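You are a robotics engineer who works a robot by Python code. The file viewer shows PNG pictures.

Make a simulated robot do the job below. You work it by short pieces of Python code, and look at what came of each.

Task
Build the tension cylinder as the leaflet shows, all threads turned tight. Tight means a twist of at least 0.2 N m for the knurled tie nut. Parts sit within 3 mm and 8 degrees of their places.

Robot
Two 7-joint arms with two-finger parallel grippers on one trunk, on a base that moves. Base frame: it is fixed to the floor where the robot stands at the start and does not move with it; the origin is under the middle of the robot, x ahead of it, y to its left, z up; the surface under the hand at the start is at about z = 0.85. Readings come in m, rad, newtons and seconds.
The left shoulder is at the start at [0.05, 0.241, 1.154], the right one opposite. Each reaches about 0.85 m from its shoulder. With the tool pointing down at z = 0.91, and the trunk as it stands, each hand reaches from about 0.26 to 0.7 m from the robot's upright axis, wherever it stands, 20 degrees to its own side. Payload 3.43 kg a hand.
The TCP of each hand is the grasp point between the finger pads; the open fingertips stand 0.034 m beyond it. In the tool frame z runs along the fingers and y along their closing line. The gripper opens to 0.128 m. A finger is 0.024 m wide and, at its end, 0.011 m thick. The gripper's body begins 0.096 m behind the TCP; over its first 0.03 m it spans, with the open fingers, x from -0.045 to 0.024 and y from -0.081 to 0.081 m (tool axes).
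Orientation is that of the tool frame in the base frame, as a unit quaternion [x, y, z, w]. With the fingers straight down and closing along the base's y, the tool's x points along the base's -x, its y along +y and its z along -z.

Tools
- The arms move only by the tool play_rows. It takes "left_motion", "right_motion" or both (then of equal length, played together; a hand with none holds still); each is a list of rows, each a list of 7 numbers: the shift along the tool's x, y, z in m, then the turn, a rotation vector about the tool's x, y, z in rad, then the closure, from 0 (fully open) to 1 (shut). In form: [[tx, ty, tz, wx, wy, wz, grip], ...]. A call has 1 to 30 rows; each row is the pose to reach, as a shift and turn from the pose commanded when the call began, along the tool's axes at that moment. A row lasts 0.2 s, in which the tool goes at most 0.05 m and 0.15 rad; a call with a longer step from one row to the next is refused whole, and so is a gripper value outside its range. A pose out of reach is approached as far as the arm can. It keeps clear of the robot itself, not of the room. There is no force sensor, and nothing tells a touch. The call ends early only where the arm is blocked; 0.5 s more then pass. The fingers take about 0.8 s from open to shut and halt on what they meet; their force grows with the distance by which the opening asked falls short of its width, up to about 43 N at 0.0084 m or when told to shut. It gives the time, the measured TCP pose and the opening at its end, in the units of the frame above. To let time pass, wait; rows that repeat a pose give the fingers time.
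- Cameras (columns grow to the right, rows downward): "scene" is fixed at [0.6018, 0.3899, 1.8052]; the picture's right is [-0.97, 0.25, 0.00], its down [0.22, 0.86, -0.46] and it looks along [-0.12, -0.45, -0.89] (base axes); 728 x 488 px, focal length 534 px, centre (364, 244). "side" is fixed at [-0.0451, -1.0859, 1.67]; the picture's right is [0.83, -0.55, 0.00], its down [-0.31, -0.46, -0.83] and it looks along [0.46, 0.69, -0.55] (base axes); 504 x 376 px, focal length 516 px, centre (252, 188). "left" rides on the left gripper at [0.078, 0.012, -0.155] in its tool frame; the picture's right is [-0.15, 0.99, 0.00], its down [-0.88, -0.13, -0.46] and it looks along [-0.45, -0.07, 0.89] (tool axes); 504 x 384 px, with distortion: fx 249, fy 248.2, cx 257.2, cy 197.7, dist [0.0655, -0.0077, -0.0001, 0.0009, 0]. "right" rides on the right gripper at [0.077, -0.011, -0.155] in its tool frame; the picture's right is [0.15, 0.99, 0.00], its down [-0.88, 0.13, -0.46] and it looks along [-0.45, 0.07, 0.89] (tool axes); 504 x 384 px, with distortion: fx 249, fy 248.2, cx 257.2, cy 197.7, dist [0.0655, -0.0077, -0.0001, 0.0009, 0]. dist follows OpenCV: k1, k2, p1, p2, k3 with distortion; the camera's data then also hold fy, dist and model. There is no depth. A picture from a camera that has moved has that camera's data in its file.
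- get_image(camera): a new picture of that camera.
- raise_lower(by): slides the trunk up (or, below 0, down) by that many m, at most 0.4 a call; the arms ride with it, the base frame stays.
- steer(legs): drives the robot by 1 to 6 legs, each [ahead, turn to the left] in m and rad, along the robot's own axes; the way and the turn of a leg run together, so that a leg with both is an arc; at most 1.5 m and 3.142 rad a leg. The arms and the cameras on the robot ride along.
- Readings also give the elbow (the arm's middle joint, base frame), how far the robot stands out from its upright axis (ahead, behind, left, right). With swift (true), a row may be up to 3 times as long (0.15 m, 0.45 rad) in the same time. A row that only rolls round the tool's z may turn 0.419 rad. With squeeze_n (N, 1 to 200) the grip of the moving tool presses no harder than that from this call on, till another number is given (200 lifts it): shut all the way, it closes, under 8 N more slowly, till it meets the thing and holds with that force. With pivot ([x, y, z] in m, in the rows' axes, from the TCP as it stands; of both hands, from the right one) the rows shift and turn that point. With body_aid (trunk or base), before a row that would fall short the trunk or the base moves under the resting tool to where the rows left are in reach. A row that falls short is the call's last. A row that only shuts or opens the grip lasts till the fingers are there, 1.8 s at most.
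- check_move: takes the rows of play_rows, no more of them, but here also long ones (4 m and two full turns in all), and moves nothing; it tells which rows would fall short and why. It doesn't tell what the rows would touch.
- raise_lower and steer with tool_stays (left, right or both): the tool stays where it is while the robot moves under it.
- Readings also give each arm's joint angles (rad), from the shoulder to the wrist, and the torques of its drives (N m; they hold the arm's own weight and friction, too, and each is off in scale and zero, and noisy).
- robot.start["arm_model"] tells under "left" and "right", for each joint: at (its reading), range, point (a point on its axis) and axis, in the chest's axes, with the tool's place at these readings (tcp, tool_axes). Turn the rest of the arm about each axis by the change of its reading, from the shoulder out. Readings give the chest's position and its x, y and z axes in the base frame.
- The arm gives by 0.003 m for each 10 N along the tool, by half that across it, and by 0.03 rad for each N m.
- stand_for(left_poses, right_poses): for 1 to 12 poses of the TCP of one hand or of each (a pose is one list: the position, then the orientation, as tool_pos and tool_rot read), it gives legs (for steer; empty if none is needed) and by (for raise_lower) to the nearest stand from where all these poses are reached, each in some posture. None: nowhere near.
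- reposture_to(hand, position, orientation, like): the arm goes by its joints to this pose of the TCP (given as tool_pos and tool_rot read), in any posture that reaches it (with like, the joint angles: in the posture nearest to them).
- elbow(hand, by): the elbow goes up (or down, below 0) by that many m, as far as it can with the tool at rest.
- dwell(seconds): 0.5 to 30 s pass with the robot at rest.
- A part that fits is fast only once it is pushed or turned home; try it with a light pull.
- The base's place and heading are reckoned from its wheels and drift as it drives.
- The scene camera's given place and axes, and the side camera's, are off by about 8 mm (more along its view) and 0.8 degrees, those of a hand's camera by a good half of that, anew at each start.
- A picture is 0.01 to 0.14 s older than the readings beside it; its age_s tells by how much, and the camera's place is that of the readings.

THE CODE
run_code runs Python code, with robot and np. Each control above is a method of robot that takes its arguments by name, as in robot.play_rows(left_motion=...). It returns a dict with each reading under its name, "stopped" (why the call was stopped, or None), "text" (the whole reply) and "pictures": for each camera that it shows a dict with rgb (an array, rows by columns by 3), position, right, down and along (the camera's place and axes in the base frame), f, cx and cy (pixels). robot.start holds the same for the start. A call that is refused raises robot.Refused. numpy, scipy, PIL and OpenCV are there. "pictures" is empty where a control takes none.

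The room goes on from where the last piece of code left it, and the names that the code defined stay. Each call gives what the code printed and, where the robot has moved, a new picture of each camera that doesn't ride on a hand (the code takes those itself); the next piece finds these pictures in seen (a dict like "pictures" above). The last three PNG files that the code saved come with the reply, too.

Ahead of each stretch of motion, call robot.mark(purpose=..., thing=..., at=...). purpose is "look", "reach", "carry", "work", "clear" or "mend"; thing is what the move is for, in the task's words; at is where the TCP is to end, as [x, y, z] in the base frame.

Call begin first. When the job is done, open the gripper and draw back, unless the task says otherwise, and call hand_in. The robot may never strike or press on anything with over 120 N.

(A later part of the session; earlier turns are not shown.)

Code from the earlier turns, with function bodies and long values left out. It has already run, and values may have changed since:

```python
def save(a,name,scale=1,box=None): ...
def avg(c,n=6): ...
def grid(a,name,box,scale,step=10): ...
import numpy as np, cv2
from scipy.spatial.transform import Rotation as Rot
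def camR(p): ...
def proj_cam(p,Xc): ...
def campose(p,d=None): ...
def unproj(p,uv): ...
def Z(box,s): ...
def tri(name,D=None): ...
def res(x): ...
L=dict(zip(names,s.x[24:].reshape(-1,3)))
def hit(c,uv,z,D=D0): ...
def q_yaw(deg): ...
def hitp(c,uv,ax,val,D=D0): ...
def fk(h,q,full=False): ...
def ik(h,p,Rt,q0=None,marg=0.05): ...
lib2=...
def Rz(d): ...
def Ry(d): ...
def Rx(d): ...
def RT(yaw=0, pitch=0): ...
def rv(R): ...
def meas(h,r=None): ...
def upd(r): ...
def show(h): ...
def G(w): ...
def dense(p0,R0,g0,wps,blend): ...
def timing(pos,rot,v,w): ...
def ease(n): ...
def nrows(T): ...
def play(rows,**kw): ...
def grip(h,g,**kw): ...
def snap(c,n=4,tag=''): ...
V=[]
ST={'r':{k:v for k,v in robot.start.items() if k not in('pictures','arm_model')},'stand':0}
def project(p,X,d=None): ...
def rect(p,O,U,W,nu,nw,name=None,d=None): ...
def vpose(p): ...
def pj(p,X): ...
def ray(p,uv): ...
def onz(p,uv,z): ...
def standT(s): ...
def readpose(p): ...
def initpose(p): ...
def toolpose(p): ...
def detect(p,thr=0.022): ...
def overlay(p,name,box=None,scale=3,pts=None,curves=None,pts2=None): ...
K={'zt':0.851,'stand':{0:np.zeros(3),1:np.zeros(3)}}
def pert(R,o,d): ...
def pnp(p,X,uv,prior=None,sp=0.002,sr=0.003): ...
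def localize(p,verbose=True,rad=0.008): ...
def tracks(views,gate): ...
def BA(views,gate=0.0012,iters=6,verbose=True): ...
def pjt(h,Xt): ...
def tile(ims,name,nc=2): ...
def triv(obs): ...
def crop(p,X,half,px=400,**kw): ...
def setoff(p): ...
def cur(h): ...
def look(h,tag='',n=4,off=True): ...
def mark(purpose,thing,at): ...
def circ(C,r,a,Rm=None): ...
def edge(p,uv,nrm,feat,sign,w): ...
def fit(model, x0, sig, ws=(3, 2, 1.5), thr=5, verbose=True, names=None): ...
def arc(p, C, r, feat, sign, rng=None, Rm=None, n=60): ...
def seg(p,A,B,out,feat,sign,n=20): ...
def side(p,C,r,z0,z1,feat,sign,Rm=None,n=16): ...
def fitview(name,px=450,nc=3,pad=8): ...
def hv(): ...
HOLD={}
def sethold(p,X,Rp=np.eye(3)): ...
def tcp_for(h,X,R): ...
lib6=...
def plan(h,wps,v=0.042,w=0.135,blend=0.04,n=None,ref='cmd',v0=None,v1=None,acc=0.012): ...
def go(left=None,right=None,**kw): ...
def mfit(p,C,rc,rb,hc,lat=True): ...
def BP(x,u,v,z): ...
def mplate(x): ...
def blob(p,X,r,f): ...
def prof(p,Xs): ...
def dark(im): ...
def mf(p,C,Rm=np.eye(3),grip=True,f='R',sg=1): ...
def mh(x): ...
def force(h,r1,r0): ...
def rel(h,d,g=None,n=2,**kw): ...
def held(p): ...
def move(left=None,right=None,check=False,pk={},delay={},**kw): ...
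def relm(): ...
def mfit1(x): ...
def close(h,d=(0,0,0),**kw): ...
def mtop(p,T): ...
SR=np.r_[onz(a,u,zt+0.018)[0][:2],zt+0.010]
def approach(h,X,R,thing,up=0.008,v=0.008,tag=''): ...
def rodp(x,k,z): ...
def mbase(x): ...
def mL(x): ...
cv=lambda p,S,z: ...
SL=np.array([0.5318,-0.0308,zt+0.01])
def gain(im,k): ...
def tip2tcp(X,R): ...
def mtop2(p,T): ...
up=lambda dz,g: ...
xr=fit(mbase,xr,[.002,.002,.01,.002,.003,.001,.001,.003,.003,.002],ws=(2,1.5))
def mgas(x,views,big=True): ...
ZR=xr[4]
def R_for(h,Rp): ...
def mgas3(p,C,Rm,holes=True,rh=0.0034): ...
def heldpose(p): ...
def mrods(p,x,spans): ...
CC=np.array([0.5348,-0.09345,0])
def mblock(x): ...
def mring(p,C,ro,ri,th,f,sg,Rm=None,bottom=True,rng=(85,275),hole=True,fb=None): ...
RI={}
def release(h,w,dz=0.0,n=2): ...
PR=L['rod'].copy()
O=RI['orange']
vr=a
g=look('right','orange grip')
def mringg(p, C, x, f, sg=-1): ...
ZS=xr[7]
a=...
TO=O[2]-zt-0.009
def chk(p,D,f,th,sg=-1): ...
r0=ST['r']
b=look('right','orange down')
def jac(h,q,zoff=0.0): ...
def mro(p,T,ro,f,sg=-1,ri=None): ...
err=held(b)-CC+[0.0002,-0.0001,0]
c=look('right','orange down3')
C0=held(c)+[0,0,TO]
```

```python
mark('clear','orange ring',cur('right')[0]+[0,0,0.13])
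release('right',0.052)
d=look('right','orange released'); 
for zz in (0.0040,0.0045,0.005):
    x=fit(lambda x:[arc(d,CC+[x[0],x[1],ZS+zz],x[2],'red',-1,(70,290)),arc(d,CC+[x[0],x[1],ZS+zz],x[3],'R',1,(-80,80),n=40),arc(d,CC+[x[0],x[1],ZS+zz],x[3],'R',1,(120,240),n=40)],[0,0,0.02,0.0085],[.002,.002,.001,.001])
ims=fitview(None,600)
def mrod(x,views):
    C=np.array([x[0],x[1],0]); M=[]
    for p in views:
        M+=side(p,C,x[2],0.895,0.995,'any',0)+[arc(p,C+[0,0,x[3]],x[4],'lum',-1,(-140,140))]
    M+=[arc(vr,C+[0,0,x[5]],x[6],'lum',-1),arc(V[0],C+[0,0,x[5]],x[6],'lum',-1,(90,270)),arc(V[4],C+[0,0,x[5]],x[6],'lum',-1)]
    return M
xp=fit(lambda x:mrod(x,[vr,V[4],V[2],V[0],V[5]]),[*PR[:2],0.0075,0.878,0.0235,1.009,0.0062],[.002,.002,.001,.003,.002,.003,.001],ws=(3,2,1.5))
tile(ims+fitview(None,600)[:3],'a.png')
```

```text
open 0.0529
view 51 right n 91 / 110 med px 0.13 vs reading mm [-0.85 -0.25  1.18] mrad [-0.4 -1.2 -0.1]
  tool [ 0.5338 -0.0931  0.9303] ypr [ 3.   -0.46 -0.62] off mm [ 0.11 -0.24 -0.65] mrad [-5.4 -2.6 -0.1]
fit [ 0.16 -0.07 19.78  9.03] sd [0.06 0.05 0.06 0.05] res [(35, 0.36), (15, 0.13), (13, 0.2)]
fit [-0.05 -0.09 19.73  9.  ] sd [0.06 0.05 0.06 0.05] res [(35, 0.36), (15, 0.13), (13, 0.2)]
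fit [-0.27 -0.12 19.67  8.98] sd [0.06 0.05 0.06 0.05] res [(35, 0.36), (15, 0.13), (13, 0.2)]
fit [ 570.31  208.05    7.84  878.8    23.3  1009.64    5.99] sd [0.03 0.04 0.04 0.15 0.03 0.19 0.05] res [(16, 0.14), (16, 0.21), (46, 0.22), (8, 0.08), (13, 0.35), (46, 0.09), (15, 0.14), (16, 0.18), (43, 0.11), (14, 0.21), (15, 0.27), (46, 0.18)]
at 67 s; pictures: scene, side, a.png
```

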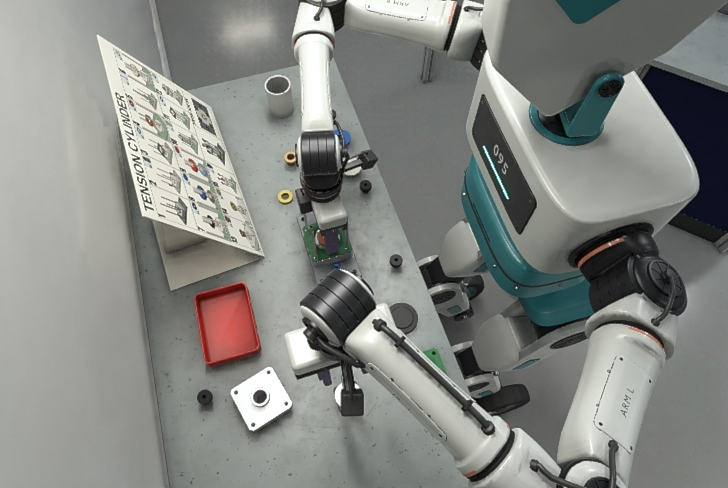

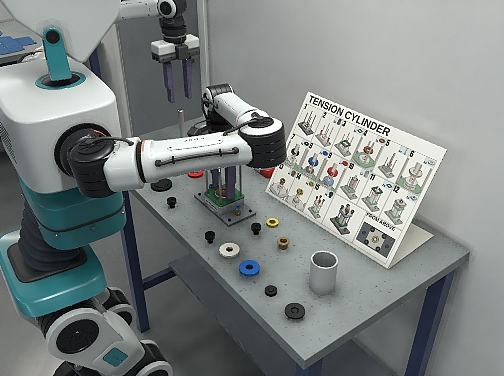

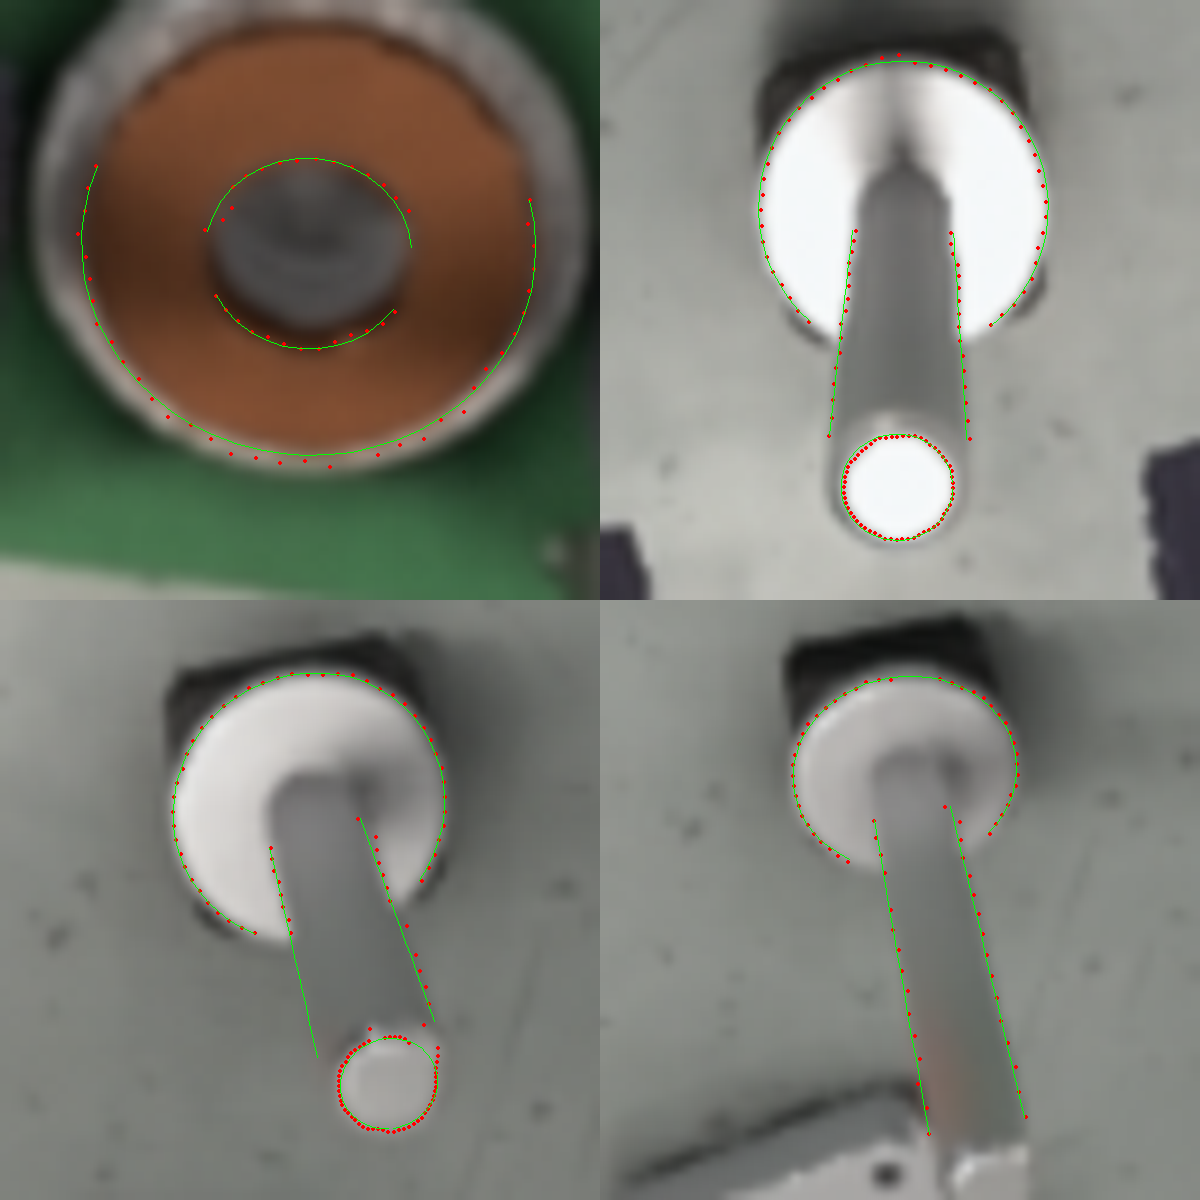

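```python
p0,R0=cur('right'); Wh=L['white']
WR=[(p0+[0,0,0.135],R0,None,0.03),([0.47,-0.24,1.05],RT(-10),G(0.064)),([Wh[0],Wh[1],0.935],RT(-15))]
pr=np.array([xp[0],xp[1],xp[5]-0.042+0.033]); Rr=RT(-87)
WL=[(pr+[0,0,0.03],Rr,G(0.036)),(pr,Rr,None,0.015)]
mark('reach','piston rod',pr)
go(left=WL,right=WR,blend=0.02); show('left'); show('right')
a=look('left','rod pre'); vw=look('right','white hover')
x=fit(lambda x:[arc(a,[x[0],x[1],xp[5]],xp[6],'lum',-1)],xp[:2],[.002,.002]); t,R=toolpose(a); print('top in tool',R.T@(np.array([x[0],x[1],xp[5]])-t),'axis',R.T@[0,0,1])
x=fit(lambda x:[arc(a,[x[0],x[1],xp[3]],xp[4],'lum',-1,(-130,130))],xp[:2],[.002,.002])
save(a['rgb'],'l.png',2); save(vw['rgb'],'r.png',2)
```

```text
left t 70.5 p [0.5679 0.2072 1.    ] ypr [-87.16   0.24   0.09] w 0.0365 q [1.817, 0.822, -1.651, 1.866, 1.756, -1.623, -0.478] tau [13.25, -0.5, 6.21, 0.74, -0.18, -0.08, 0.22]
   meas-cmd mm [1.81 0.53 0.74] mrad [ 0.4  4.2 -4.6] base [0.1319, -0.0018, -0.001] chest [0.1306, -0.001, 1.1637]
right t 70.5 p [ 0.4447 -0.2668  0.9353] ypr [-14.95   0.39   0.3 ] w 0.0695 q [1.735, 1.25, -1.719, 2.37, -1.522, 1.536, -1.766] tau [7.39, -0.54, 4.8, -0.22, -0.02, -0.04, 0.03]
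   meas-cmd mm [ 1.95  0.84 -0.35] mrad [1.3 2.5 0.9] base [0.1319, -0.0018, -0.001] chest [0.1306, -0.001, 1.1637]
view 52 left n 107 / 150 med px 0.16 vs reading mm [ 0.43 -0.32 -0.62] mrad [-0.1  1.  -0.4]
  tool [0.5684 0.2066 0.9996] ypr [-87.13   0.3    0.04] off mm [ 2.3  -0.03  0.35] mrad [ 1.4  5.1 -4. ]
view 53 right n 72 / 77 med px 0.10 vs reading mm [-0.31  0.14  0.24] mrad [-0.2  0.1 -0.1]
  tool [ 0.444  -0.2671  0.9352] ypr [-14.91   0.37   0.28] off mm [ 1.27  0.55 -0.42] mrad [1.  2.3 1.5]
fit [570.53 207.65] sd [0.06 0.06] res [(60, 0.35)]
top in tool [ 0.001   0.0022 -0.01  ] axis [ 0.0052  0.0007 -1.    ]
fit [570.29 207.39] sd [0.07 0.08] res [(43, 0.2)]
at 71 s; pictures: scene, side, l.png, r.png
```

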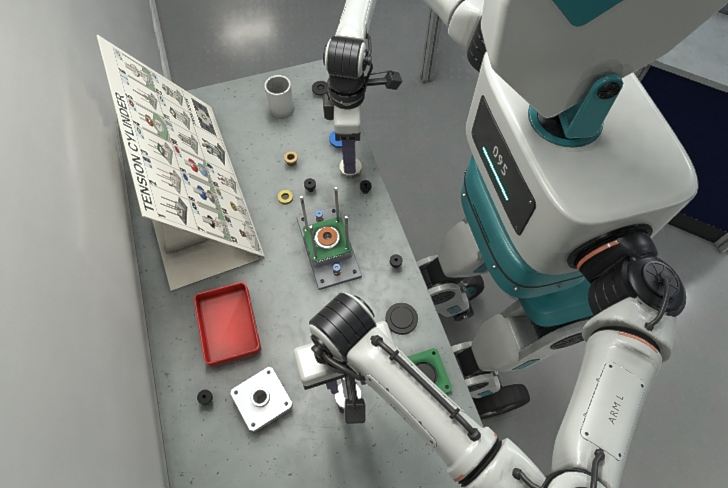

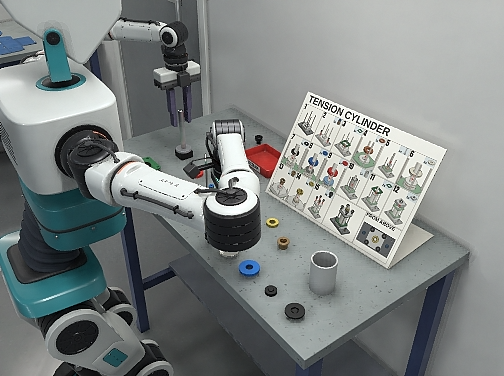

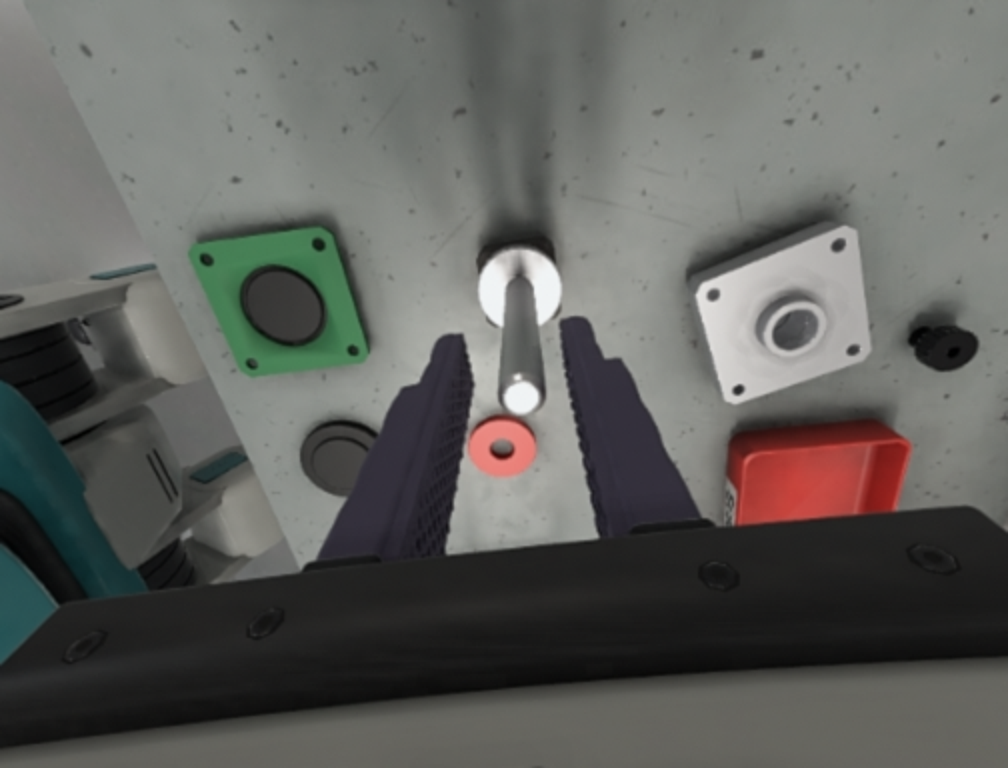

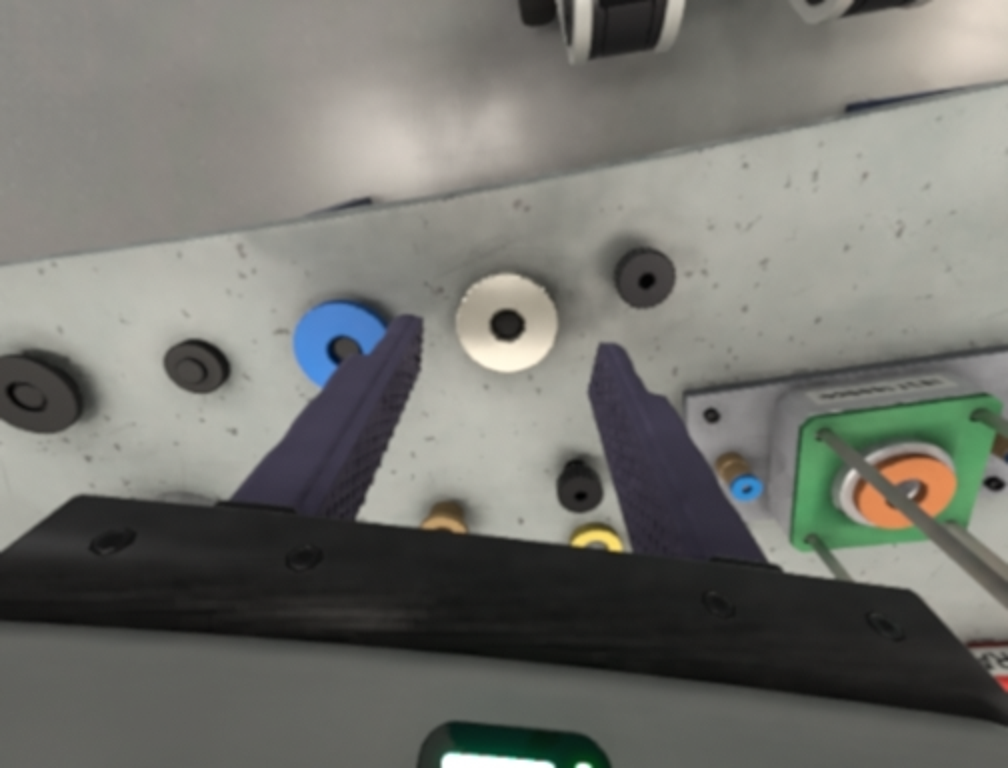

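```python
lib2=lib2.replace("return pos,rot,np.interp(u,np.arange(n+1),Gs)","return pos,rot,np.array(Gs)[np.clip(np.ceil(u-1e-9).astype(int),1,n)]")
exec(lib2[lib2.index('def dense'):lib2.index('def timing')])
lib6=lib6.replace("float(np.clip(g[i]*(1-f)+g[i+1]*f,0,1))","float(g[i+1])"); exec(lib6)
close('left',[0.0008,0.0019,0.0])
g=look('left','rod grip'); vrg=g
def mrodh(p,C,Rm):   # C: centre of the collar's top
    return [arc(p,C,xp[4],'lum',-1,(-125,125),Rm),arc(p,C+Rm[:,2]*(xp[5]-xp[3]),xp[6],'lum',-1,None,Rm)]
def fitrod(p,C0,Rm0,sz=1e-5):
    x=fit(lambda x:mrodh(p,C0+x[:3],Rot.from_rotvec([x[3],x[4],0]).as_matrix()@Rm0),np.zeros(5),[.002,.002,sz,.02,.02]); return C0+x[:3],Rot.from_rotvec([x[3],x[4],0]).as_matrix()@Rm0
C,Rm=fitrod(g,np.array([xp[0],xp[1],xp[3]]),np.eye(3)); fitview('a.png',700); sethold(g,C,Rm); t,R=toolpose(g)
Rs=R_for('left',np.eye(3)); ZO=ZS+0.0044
top_=tcp_for('left',CC+[0,0,ZR+0.028+0.022],Rs); hov=tcp_for('left',CC+[0,0,ZO+0.028+0.012],Rs)
W=[(t+[0,0,0.035],R,None,0.012),([0.555,0.08,top_[2]+0.005],Rs),(top_+[0,0.005,0.008],Rs),(top_+[0,0,-0.06],Rs,None,0.018),(hov,Rs,None,0.022)]
_=go(left=W,blend=0.025,check=True); print(top_,hov)
```

```text
width 0.0156 t 71.4
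view 54 left n 124 / 165 med px 0.17 vs reading mm [ 0.79 -0.22  0.49] mrad [1.1 0.2 0.4]
  tool [0.5703 0.2072 0.9998] ypr [-87.11   0.33   0.04] off mm [ 2.33 -0.41  0.51] mrad [ 2.   5.1 -3.7]
fit [-0.2  -0.61 -0.   -0.59  1.75] sd [0.07 0.09 0.01 0.79 0.72] res [(40, 0.21), (54, 0.24)]
hold [-0.0004 -0.0002  0.121 ]
{'left': 20} rows every row is in reach
[ 0.5348 -0.0938  1.1813] [ 0.5348 -0.0938  1.0615]
at 71 s; pictures: scene, side, a.png
```

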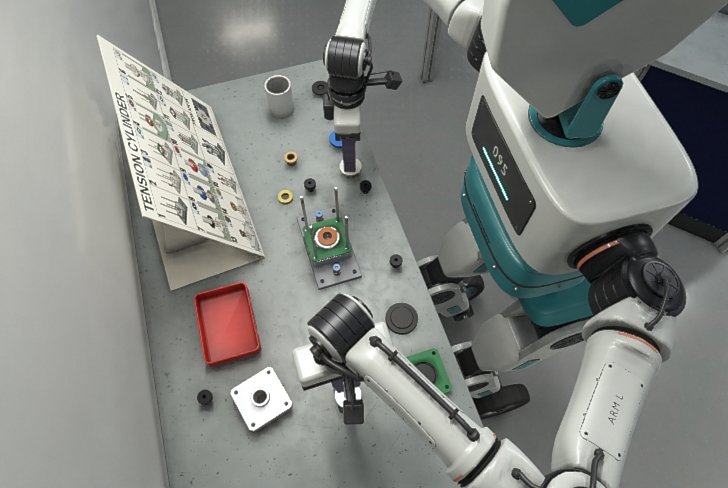

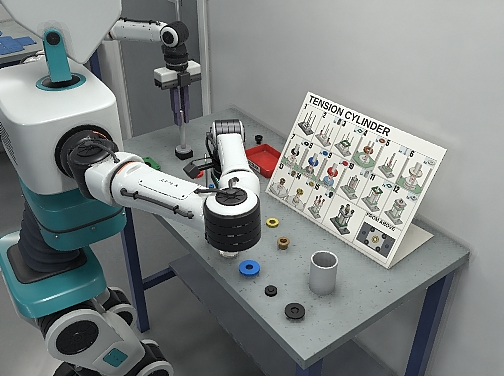

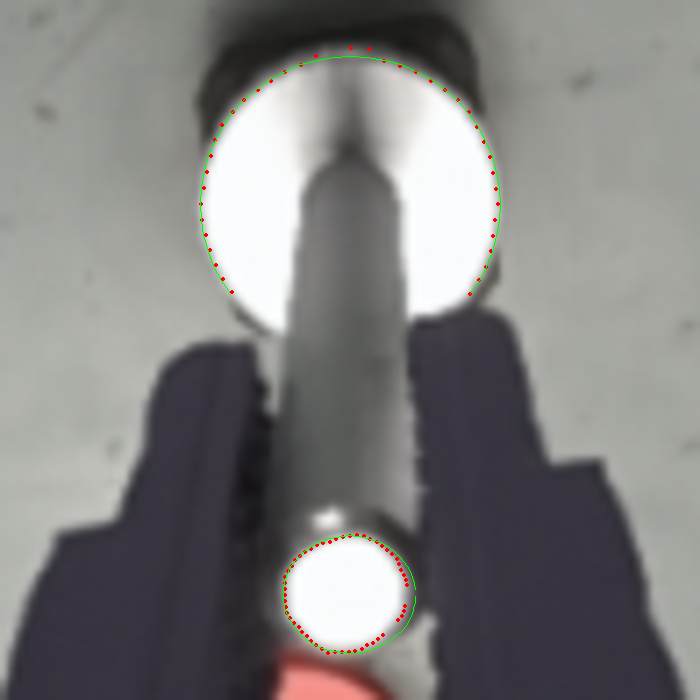

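```python
BA(hv()); zt=K['zt']; relm(); setoff(g); setoff(vw)
xr=fit(mbase,xr,[.002,.002,.01,.002,.003,.001,.001,.003,.003,.002],ws=(2,1.5)); print(CC,ZR,ZS)
def mrod2(x):
    C=np.array([x[0],x[1],0]); return mrod(x,[vr,V[4],V[2],V[0],V[5],V[3]])+[arc(V[52],C+[0,0,x[3]],x[4],'lum',-1,(-125,125)),arc(V[52],C+[0,0,x[5]],x[6],'lum',-1)]+side(V[52],C,x[2],0.895,0.995,'any',0)
xp=fit(mrod2,xp,[.002,.002,.001,.003,.002,.003,.001],ws=(2,1.5))
C,Rm=fitrod(g,np.array([xp[0],xp[1],xp[3]]),np.eye(3)); sethold(g,C,Rm); t,R=toolpose(g)
Rs=R_for('left',np.eye(3))
top_=tcp_for('left',CC+[0,0,ZR+0.028+0.022],Rs); hov=tcp_for('left',CC+[0,0,ZO+0.028+0.014],Rs)
W=[(t+[0,0,0.04],R,None,0.012),([0.555,0.08,top_[2]+0.005],Rs),(top_+[0,0.002,0.012],Rs),(top_+[0,0,-0.06],Rs,None,0.015),(hov,Rs,None,0.022)]
mark('carry','piston rod',hov); go(left=W,blend=0.025); show('left')
a=look('left','rod hover2'); C0,Rm0=heldpose(a); C,Rm=fitrod(a,C0,Rm0); print(C-CC,rv(Rm))
s4=snap('side',8); initpose(s4)
save(a['rgb'],'l.png',2); tile([fitview(None,700)[0],crop(s4,CC+[0,0,0.93],0.06,700)],'a.png')
```

```text
pts 633 med err [0.08 0.09 0.08 0.09 0.05 0.07 0.09 0.07 0.08 0.08 0.08 0.08 0.08 0.08] zt 0.8511 +-0.45 {0: array([ 0.0014, -0.0004,  0.0016]), 1: array([0., 0., 0.])} fg [0.0116 0.0648 0.0324]
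left [ 0.0744  0.0116 -0.1522] sd [0.17 0.13 0.43 0.3  0.36 0.38] rot [ 4.2 -1.9  1.5]
right [ 0.0781 -0.0076 -0.1581] sd [0.15 0.12 0.44 0.32 0.3  0.41] rot [3.6 2.6 2.3]
  tool [0.5701 0.2072 0.9997] ypr [-87.1    0.33   0.06] off mm [ 2.18 -0.38  0.45] mrad [ 2.   4.7 -3.6]
  tool [ 0.4443 -0.267   0.9351] ypr [-14.92   0.37   0.29] off mm [ 1.51  0.62 -0.52] mrad [1.1 2.3 1.3]
fit [ 534.99  -93.31   48.76   32.03 1010.16    2.81    2.04  895.95   23.2     9.1 ] sd [0.01 0.01 0.21 0.01 0.04 0.01 0.01 0.05 0.03 0.03] res [(8, 0.16), (16, 0.1), (60, 0.1), (16, 0.23), (15, 0.31), (60, 0.06), (8, 0.49), (6, 0.25), (8, 0.2), (12, 0.56), (20, 0.07), (26, 0.19)]
[ 0.5348 -0.0935  0.    ] 1.0103579626965056 0.8960736942413219
fit [ 570.3   208.12    7.86  878.82   23.19 1010.07    5.79] sd [0.02 0.03 0.03 0.14 0.03 0.12 0.03] res [(16, 0.15), (16, 0.17), (46, 0.18), (8, 0.14), (13, 0.41), (46, 0.14), (14, 0.19), (16, 0.2), (43, 0.14), (14, 0.21), (15, 0.31), (46, 0.14)]
fit [-0.23 -0.49 -0.   -2.63 -0.21] sd [0.07 0.08 0.01 0.77 0.67] res [(41, 0.18), (60, 0.28)]
hold [-0.0003 -0.0002  0.1209]
left t 76.2 p [ 0.5339 -0.0941  1.0622] ypr [-87.16   0.24   0.25] w 0.0156 q [2.019, -0.084, -1.682, 1.321, 2.037, -1.55, -0.145] tau [14.47, 3.93, 6.16, -1.41, -0.21, -0.16, 0.18]
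   meas-cmd mm [ 1.21 -0.27 -0.72] mrad [-2.1  1.2 -4.7] base [0.1319, -0.0017, -0.001] chest [0.1296, -0.0008, 1.1657]
view 55 left n 116 / 143 med px 0.09 vs reading mm [0.4  0.41 0.11] mrad [0.9 0.3 0.9]
  tool [ 0.5349 -0.0943  1.0621] ypr [-87.07   0.3    0.17] off mm [ 2.23 -0.5  -0.84] mrad [-1.2  2.6 -3.1]
fit [-0.21  0.09 -0.   -1.91  1.47] sd [0.06 0.08 0.01 0.75 0.65] res [(41, 0.12), (60, 0.26)]
[ 0.0001 -0.0004  0.9412] [-0.0051 -0.0006  0.0005]
at 76 s; pictures: scene, side, l.png, a.png
```

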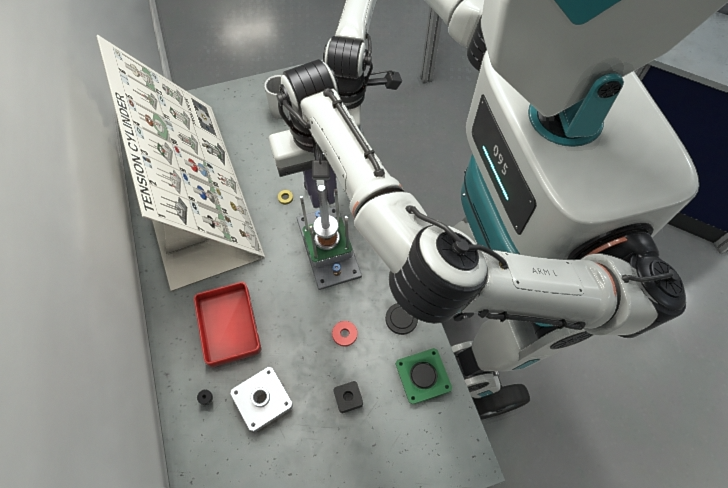

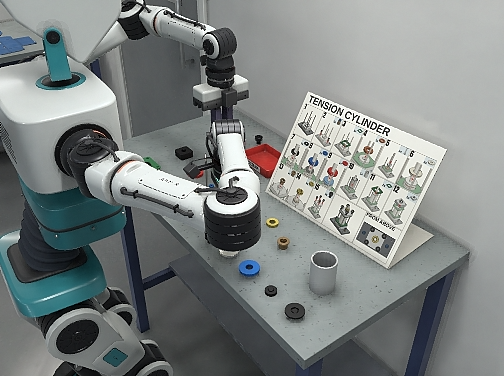

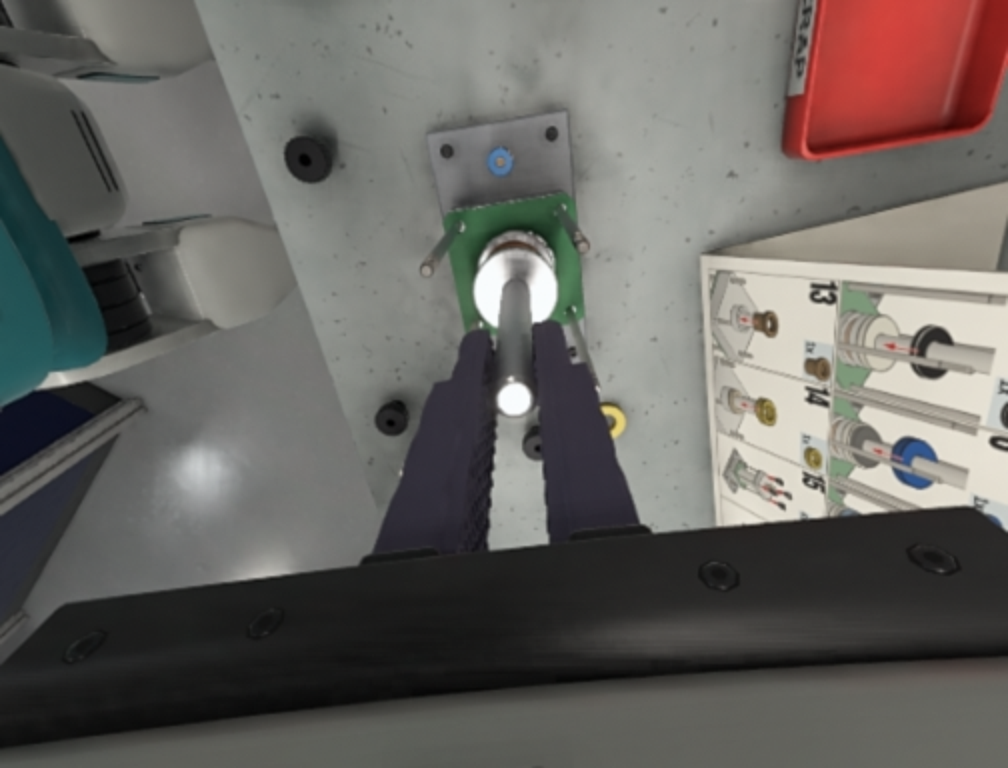

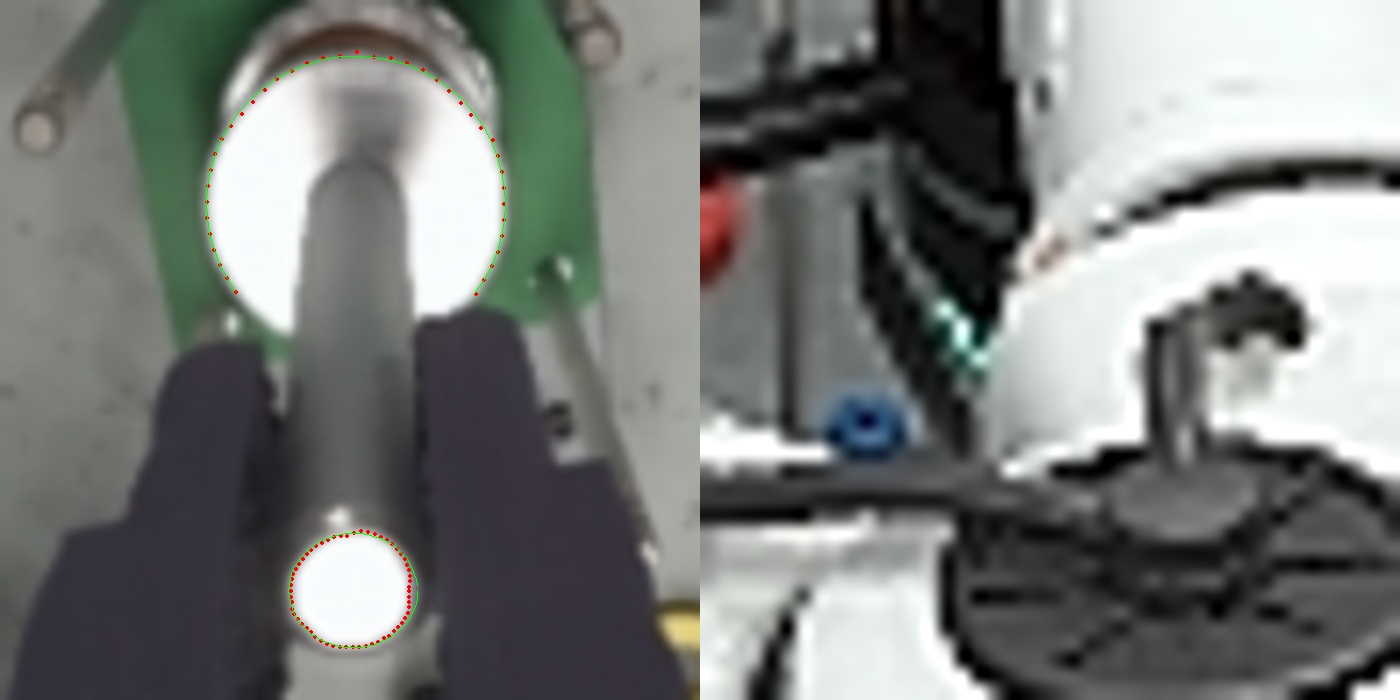

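```python
CC=np.array([xr[0],xr[1],0]); ZR=xr[4]; ZS=xr[7]; ZO=ZS+0.0044; YB=np.degrees(xr[2])
sethold(a,C+[0,0.00025,0],Rm)
def trim(h,X,v=0.004,up=None):
    # move the held point to X with the commanded orientation kept
    t,R=cur(h); d=np.array(X)-(t+R@HOLD[h][0]); W=[(t+d,R)]
    if up is not None: W=[(t+d+[0,0,up],R)]+W
    return go(**{h:W},v=v,blend=0.001)
mark('carry','piston rod',tcp_for('left',CC+[0,0,ZO+0.007],Rs))
trim('left',CC+[0,0,ZO+0.030],v=0.006); b=look('left','rod near'); print(held(b)-CC); r0=ST['r']
e=held(b)-CC
if np.hypot(*e[:2])<0.0009:
    trim('left',CC+[0,0,ZO+0.013],v=0.004,up=0.014); c=look('left','rod in',off=False); print(held(c)-CC,ZO+0.013,force('left',ST['r'],r0))
    C0,Rm0=heldpose(c); fitrod(c,C0,Rm0); fitview('a.png',700)
```

```text
hold [ 0.0001 -0.0003  0.1209]
view 57 left n 119 / 140 med px 0.09 vs reading mm [-0.78  0.4  -0.3 ] mrad [ 0.8  0.2 -0.3]
  tool [ 0.5352 -0.0947  1.0517] ypr [-87.12   0.33   0.12] off mm [ 2.43 -1.15 -0.35] mrad [-0.6  3.5 -4. ]
[ 0.0001 -0.0006  0.9308]
view 58 left n 111 / 129 med px 0.09 vs reading mm [ 0.02 -0.02  0.27] mrad [ 0.8 -1.  -0.1]
[-0.0007  0.0005  0.9142] 0.913348836912366 [ 0.1906 -0.3162  0.3951]
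fit [-0.01 -0.37 -0.   -1.04  0.  ] sd [0.06 0.08 0.01 0.73 0.64] res [(41, 0.08), (60, 0.29)]
at 78 s; pictures: scene, side, a.png
```

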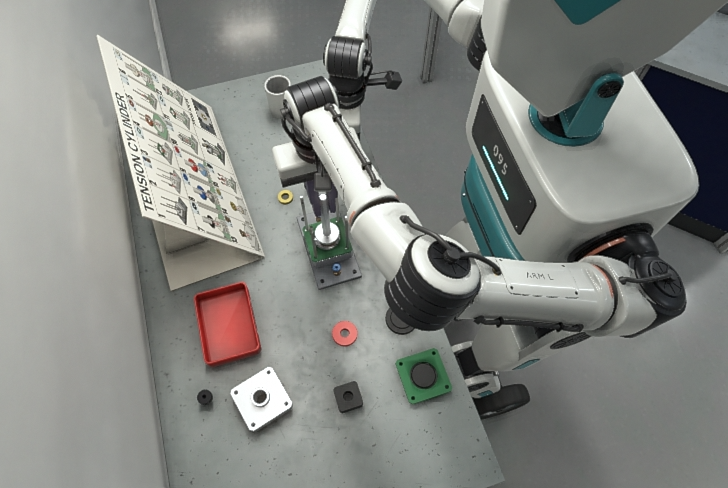

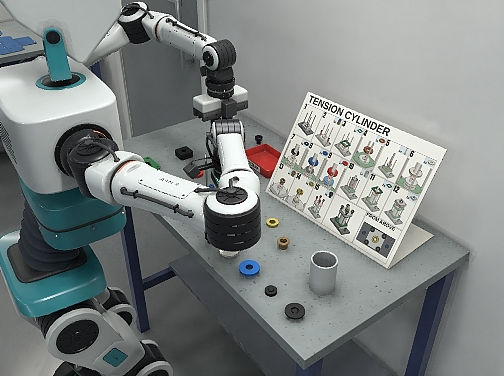

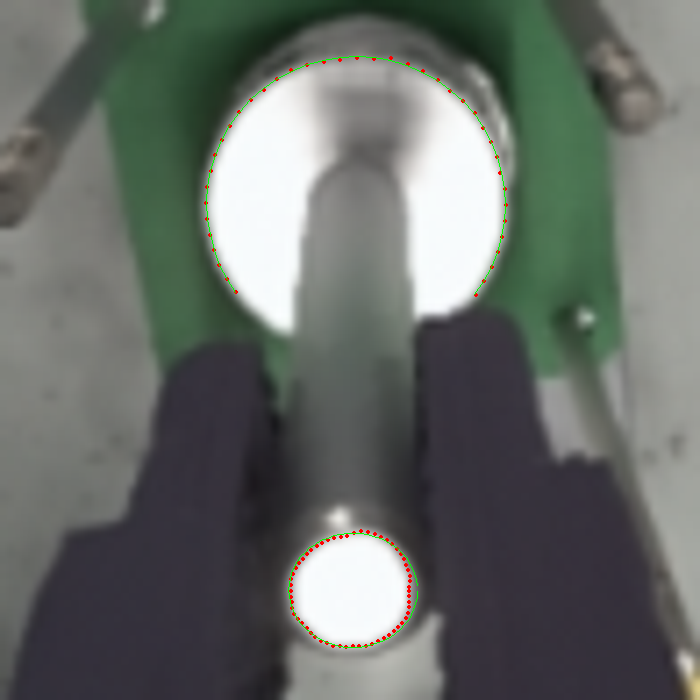

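```python
rel('left',[0.0003,-0.0001,-0.0115],n=4); show('left')
d=look('left','rod seat',off=False); print(held(d)-CC,'above ring',held(d)[2]-ZO,force('left',ST['r'],r0))
C0,Rm0=heldpose(d); C,Rm=fitrod(d,C0,Rm0); print(C-CC,rv(Rm))
```

```text
left t 79.1 p [ 0.535  -0.0936  1.0272] ypr [-87.08   0.08   0.08] w 0.0156 q [1.962, -0.075, -1.712, 1.372, 1.984, -1.492, -0.119] tau [11.39, 2.02, 3.48, -0.17, -0.42, -0.22, 0.19]
   meas-cmd mm [ 2.   -0.54  4.09] mrad [-5.1  3.9 -3.3] base [0.1319, -0.0017, -0.001] chest [0.1291, -0.0008, 1.1659]
view 59 left n 110 / 122 med px 0.09 vs reading mm [-0.69  0.06  0.63] mrad [ 1.2 -0.7  0.2]
[-0.0007  0.0003  0.9076] above ring 0.007203797168775061 [-0.381   0.0615 10.1334]
fit [-0.05 -0.34 -0.   -0.7   0.43] sd [0.06 0.07 0.01 0.71 0.65] res [(40, 0.07), (60, 0.29)]
[-0.0007 -0.0001  0.9076] [-0.0077 -0.0002  0.0006]
at 79 s; pictures: scene, side
```

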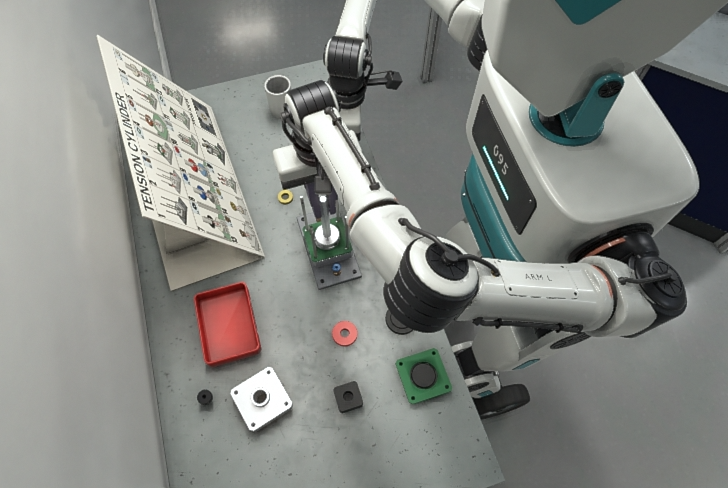

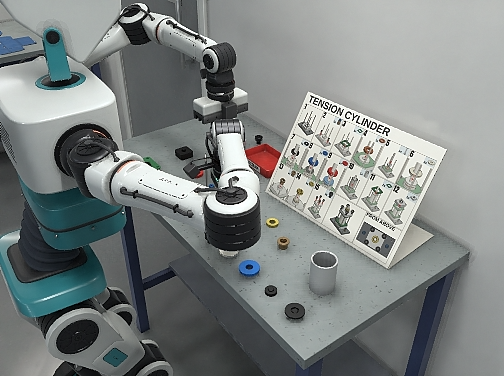

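```python
for nm,S,ids in (('L',SL,(38,39,40,41,43,44,55,57,53,20,21)),('R',SR,(38,39,40,41,43,47,48,49,53))):
    ids=[i for i in ids if not(nm=='L' and i==53)]
    x=fit(lambda x:[arc(V[i],x[:3],x[3],'blue',-1,(75,285)) for i in ids],[S[0],S[1],zt+0.0335,0.0074],[.002,.002,.003,.0005]); print(nm,(x[2]-zt)*1000)
    if nm=='R': XR=x.copy()
for i in (31,33,34): x=fit(lambda x:[arc(V[i],[XR[0]+x[0],XR[1],x[1]],0.0074,'blue',-1,(130,230)),arc(V[i],[XR[0]+x[0],XR[1],x[1]-0.0025],0.0023,'R',-1)],[0,XR[2]],[.001,.003])
s5=snap('scene',8); initpose(s5)
def mhold(x):
    M=[]; ex=BP(x,1,0,0)-BP(x,0,0,0); ey=BP(x,0,1,0)-BP(x,0,0,0)
    for p in (s5,s4):
        for n_,t_ in ((ex,ey),(-ex,ey),(ey,ex),(-ey,ex)):
            Cq=BP(x,0,0,x[4])+n_*x[3]
            if (p['oc']-Cq)@n_>0: Cq[2]=zt
            M.append(seg(p,Cq-0.014*t_,Cq+0.014*t_,n_,'lum',1))
    return M
x=fit(mhold,[xp[0],xp[1],0.05,0.022,zt+0.02],[.001,.001,.05,.003,.003]); print((x[4]-zt)*1000,'collar',(xp[3]-x[4])*1000); fitview('a.png',500)
```

```text
fit [531.93 -30.49 885.01   7.43] sd [0.04 0.04 0.09 0.03] res [(35, 0.1), (35, 0.06), (35, 0.15), (35, 0.07), (35, 0.14), (35, 0.18), (35, 0.12), (35, 0.09), (35, 0.17), (35, 0.13)]
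L 33.931723144095095
fit [ 537.75 -156.11  884.67    7.26] sd [0.04 0.04 0.1  0.04] res [(35, 0.11), (35, 0.05), (35, 0.08), (35, 0.18), (35, 0.12), (35, 0.07), (35, 0.13), (35, 0.09), (35, 0.1)]
R 33.591223521324935
fit [  0.04 885.8 ] sd [0.1  0.22] res [(16, 0.09), (60, 0.27)]
fit [ -0.05 884.19] sd [0.1  0.19] res [(16, 0.19), (60, 0.27)]
fit [ -0.06 884.48] sd [0.09 0.22] res [(16, 0.26), (60, 0.33)]
fit [570.35 208.37  46.02  21.85 870.35] sd [0.1  0.1  7.83 0.07 0.34] res [(20, 0.1), (20, 0.07), (20, 0.08), (20, 0.05), (20, 0.03), (20, 0.12), (20, 0.1), (20, 0.09)]
19.271108544714256 collar 8.476335962137593
at 79 s; pictures: a.png
```

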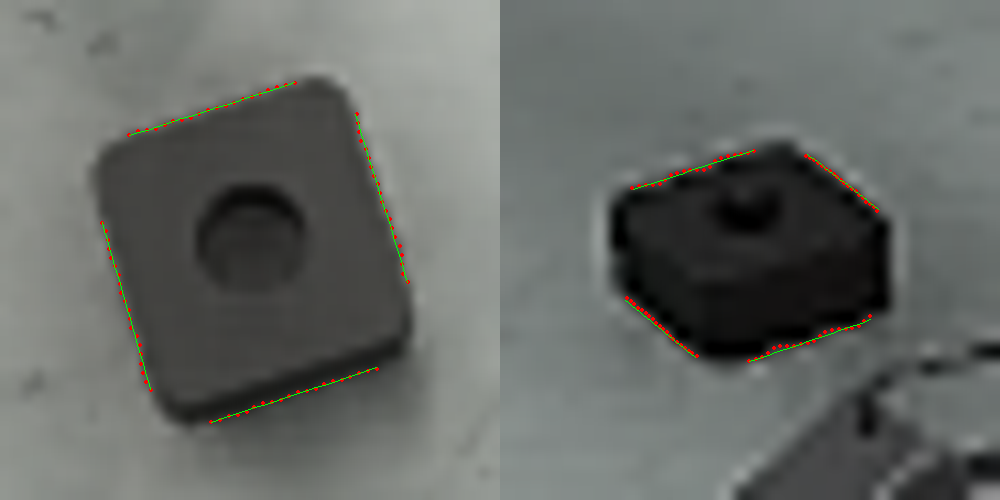

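```python
rel('left',[0,0,0.0068],n=2)
e=look('left','rod pull',off=False); print(held(e)-CC,'above ring',held(e)[2]-ZO,force('left',ST['r'],r0))
```

```text
view 61 left n 112 / 129 med px 0.07 vs reading mm [-0.28 -0.34 -0.25] mrad [ 0.8 -1.6  0. ]
[-0.0004  0.0005  0.9091] above ring 0.00880011773544731 [ 0.3749 -0.1607 -1.2303]
at 80 s; pictures: scene, side
```

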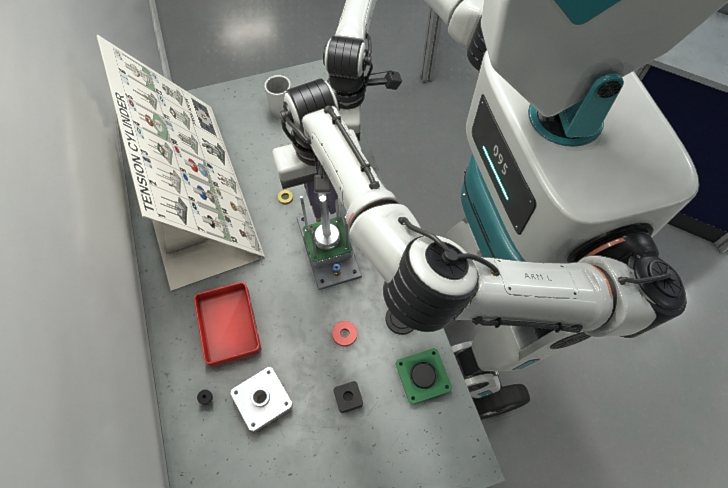

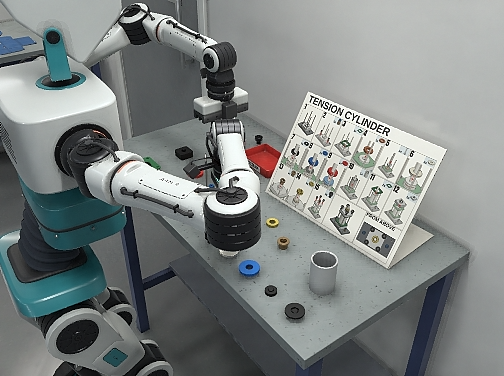

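```python
mark('clear','piston rod',cur('left')[0]+[0,0,0.07])
release('left',0.04,-0.0013)
f=look('left','rod released'); LR=xp[5]-xp[3]
C,Rm=fitrod(f,CC+[0,0,0.9076],np.eye(3)); print(C-CC,rv(Rm),'top',C+Rm[:,2]*LR-CC)
x=fit(lambda x:mrodh(f,CC+[x[0],x[1],0.9076],np.eye(3))[:1]+[arc(f,CC+[x[2],x[3],0.9076+LR],x[4],'lum',-1)]+side(f,CC+[x[0],x[1],0.9076],xp[2],0.01,0.12,'any',0,Rot.from_rotvec([-(x[3]-x[1])/LR,(x[2]-x[0])/LR,0]).as_matrix()),[0,0,0,0,0.0058],[.002,.002,.003,.003,.001]); fitview('a.png',700)
```

```text
open 0.0405
view 62 left n 94 / 113 med px 0.09 vs reading mm [-0.22  0.51  0.38] mrad [ 2.  -0.2 -0.1]
  tool [ 0.5353 -0.0932  1.029 ] ypr [-87.09   0.25   0.09] off mm [ 2.3  -0.18  0.4 ] mrad [-2.1  3.9 -3.4]
fit [ 0.05 -0.17  0.   -6.41 -0.53] sd [0.06 0.07 0.01 0.68 0.59] res [(40, 0.07), (60, 0.12)]
[ 0.0001 -0.0002  0.9076] [-0.0064 -0.0005  0.    ] top [-0.      0.0007  1.0388]
fit [ 0.06 -0.16  0.03  0.69  5.84] sd [0.05 0.07 0.05 0.05 0.04] res [(40, 0.07), (60, 0.12), (12, 0.13), (11, 0.2)]
at 81 s; pictures: scene, side, a.png
```

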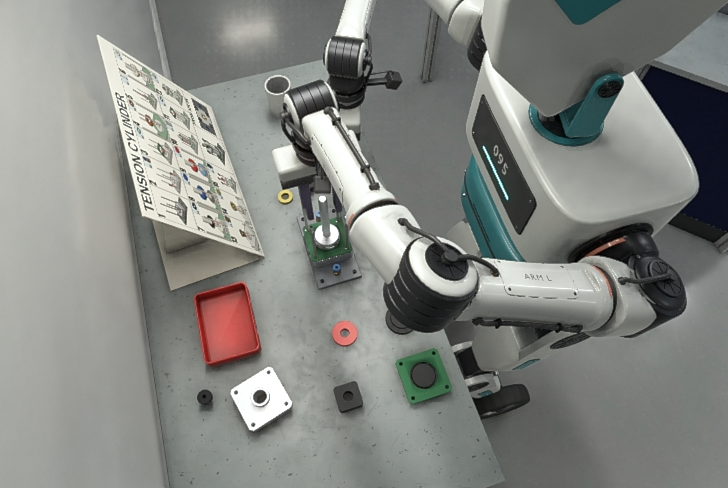

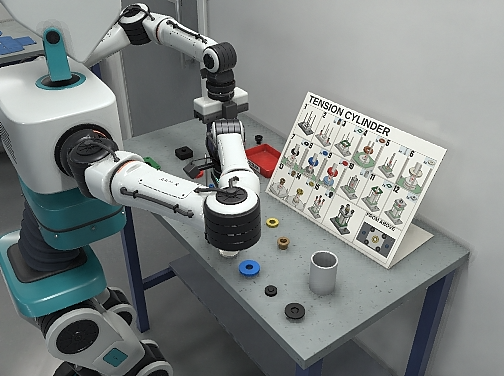

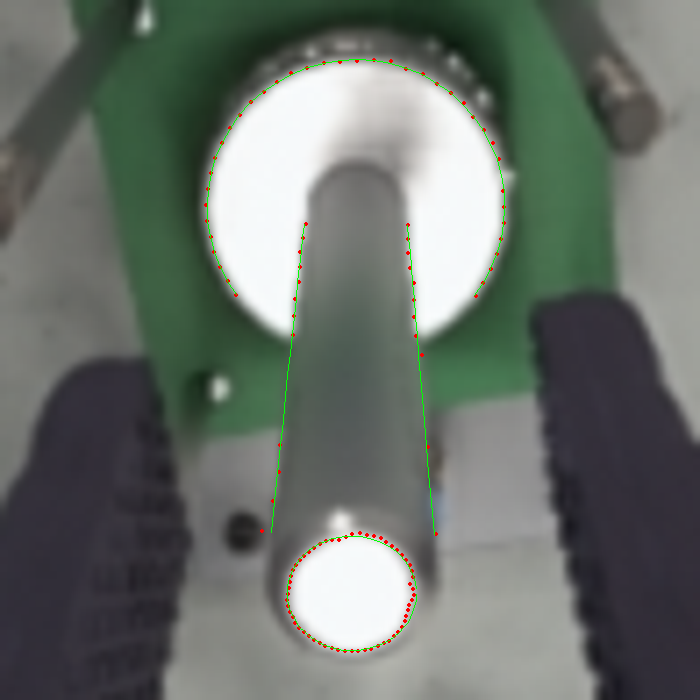

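```python
x=fit(lambda x:sum([[arc(V[i],x[:3],x[3],'lum',-1,(60,300)),arc(V[i],x[:3],x[4],'lum',1,(-90,90),n=40)] for i in (53,36,45,3,0,39)],[]),[*L['white'],0.0235,0.0082],[.002,.002,.002,.002,.001],ws=(3,2,1.5)); RI['white']=np.r_[x,0.004]; print((x[2]-zt)*1000)
x=fit(lambda x:sum([[arc(V[i],x[:3],x[3],'lum',1,(90,270)),arc(V[i],x[:3]-[0,0,x[4]],x[3],'lum',1,(-40,40))][:(1 if i in(0,1,3) else 2)] for i in (53,3,0,1)],[])+[arc(V[53],x[:3],x[5],'lum',1,(100,260)),arc(V[0],x[:3],x[5],'lum',1,(100,260))],[*L['black'],0.022,0.003,0.0085],[.002,.002,.002,.002,.001,.001],ws=(3,2,1.5)); RI['black']=np.r_[x[:4],x[5],0.003]; print((x[2]-zt)*1000)
p0,R0=cur('left'); Rd=RI['red']
WL=[(p0+[0,0,0.075],R0,None,0.025),([0.545,0.06,1.09],R0,G(0.066)),([Rd[0],Rd[1]+0.015,0.945],RT(-87))]
D=RI['white']; Ro=RT(-15); po=np.array([D[0],D[1],zt+0.009-0.0005+0.033])
WR=[(po+[0,0,0.001],Ro,G(0.064),0.012)]
mark('reach','white ring',po)
go(left=WL,right=WR,blend=0.03); show('left'); show('right')
vred=look('left','red hover'); b=look('right','white pre')
x=fit(lambda x:[arc(b,[x[0],x[1],D[2]],x[2],'lum',-1)],[*D[:2],D[3]],[.002,.002,.0005]); t,R=toolpose(b); dT=R.T@(np.array([x[0],x[1],zt+0.009])-t); print('bottom in tool',dT)
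save(b['rgb'],'r.png',2)
```

```text
fit [ 443.25 -267.66  864.78   24.27    8.23] sd [0.03 0.03 0.07 0.03 0.03] res [(40, 0.22), (20, 0.13), (40, 0.12), (20, 0.06), (23, 0.16), (20, 0.11), (40, 0.25), (20, 0.23), (40, 0.09), (20, 0.09), (40, 0.15), (20, 0.04)]
13.709223845418617
fit [ 454.68 -506.9   863.3    21.16    4.66    8.52] sd [0.07 0.13 0.17 0.09 0.24 0.12] res [(12, 0.08), (13, 0.27), (21, 0.05), (30, 0.11), (30, 0.08), (26, 0.1), (26, 0.17)]
12.226498185013867
left t 83.9 p [0.5466 0.1081 0.9436] ypr [-87.08   0.08   0.08] w 0.0663 q [1.852, 0.545, -1.857, 1.89, 1.756, -1.372, -0.227] tau [14.07, 0.05, 6.13, 0.4, -0.11, -0.16, 0.18]
   meas-cmd mm [ 1.38  0.51 -1.  ] mrad [-0.6  2.6 -4.8] base [0.1319, -0.0017, -0.001] chest [0.1294, -0.0008, 1.1654]
right t 83.9 p [ 0.4423 -0.2697  0.8941] ypr [-14.82  -0.08   0.24] w 0.0634 q [1.628, 1.253, -1.784, 2.372, -1.672, 1.445, -1.758] tau [7.71, -1.05, 4.35, 0.34, -0.02, 0.02, 0.08]
   meas-cmd mm [ 0.56 -1.43 -0.  ] mrad [ 4.8 -0.2  4.5] base [0.1319, -0.0017, -0.001] chest [0.1294, -0.0008, 1.1654]
view 63 left n 58 / 73 med px 0.13 vs reading mm [0.5  0.08 0.46] mrad [1.7 0.  0.3]
  tool [0.5469 0.1079 0.9441] ypr [-87.07   0.2    0.09] off mm [ 1.67  0.32 -0.52] mrad [ 1.5  2.6 -4.6]
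view 64 right n 51 / 58 med px 0.09 vs reading mm [ 0.47  0.15 -0.93] mrad [ 0.1 -0.1 -1. ]
  tool [ 0.4427 -0.2691  0.8932] ypr [-14.9   -0.07   0.25] off mm [ 0.94 -0.84 -0.89] mrad [ 4.9 -0.1  3. ]
fit [ 442.93 -267.6    24.31] sd [0.05 0.05 0.04] res [(60, 0.21)]
bottom in tool [0.0002 0.0014 0.0331]
at 84 s; pictures: scene, side, r.png
```

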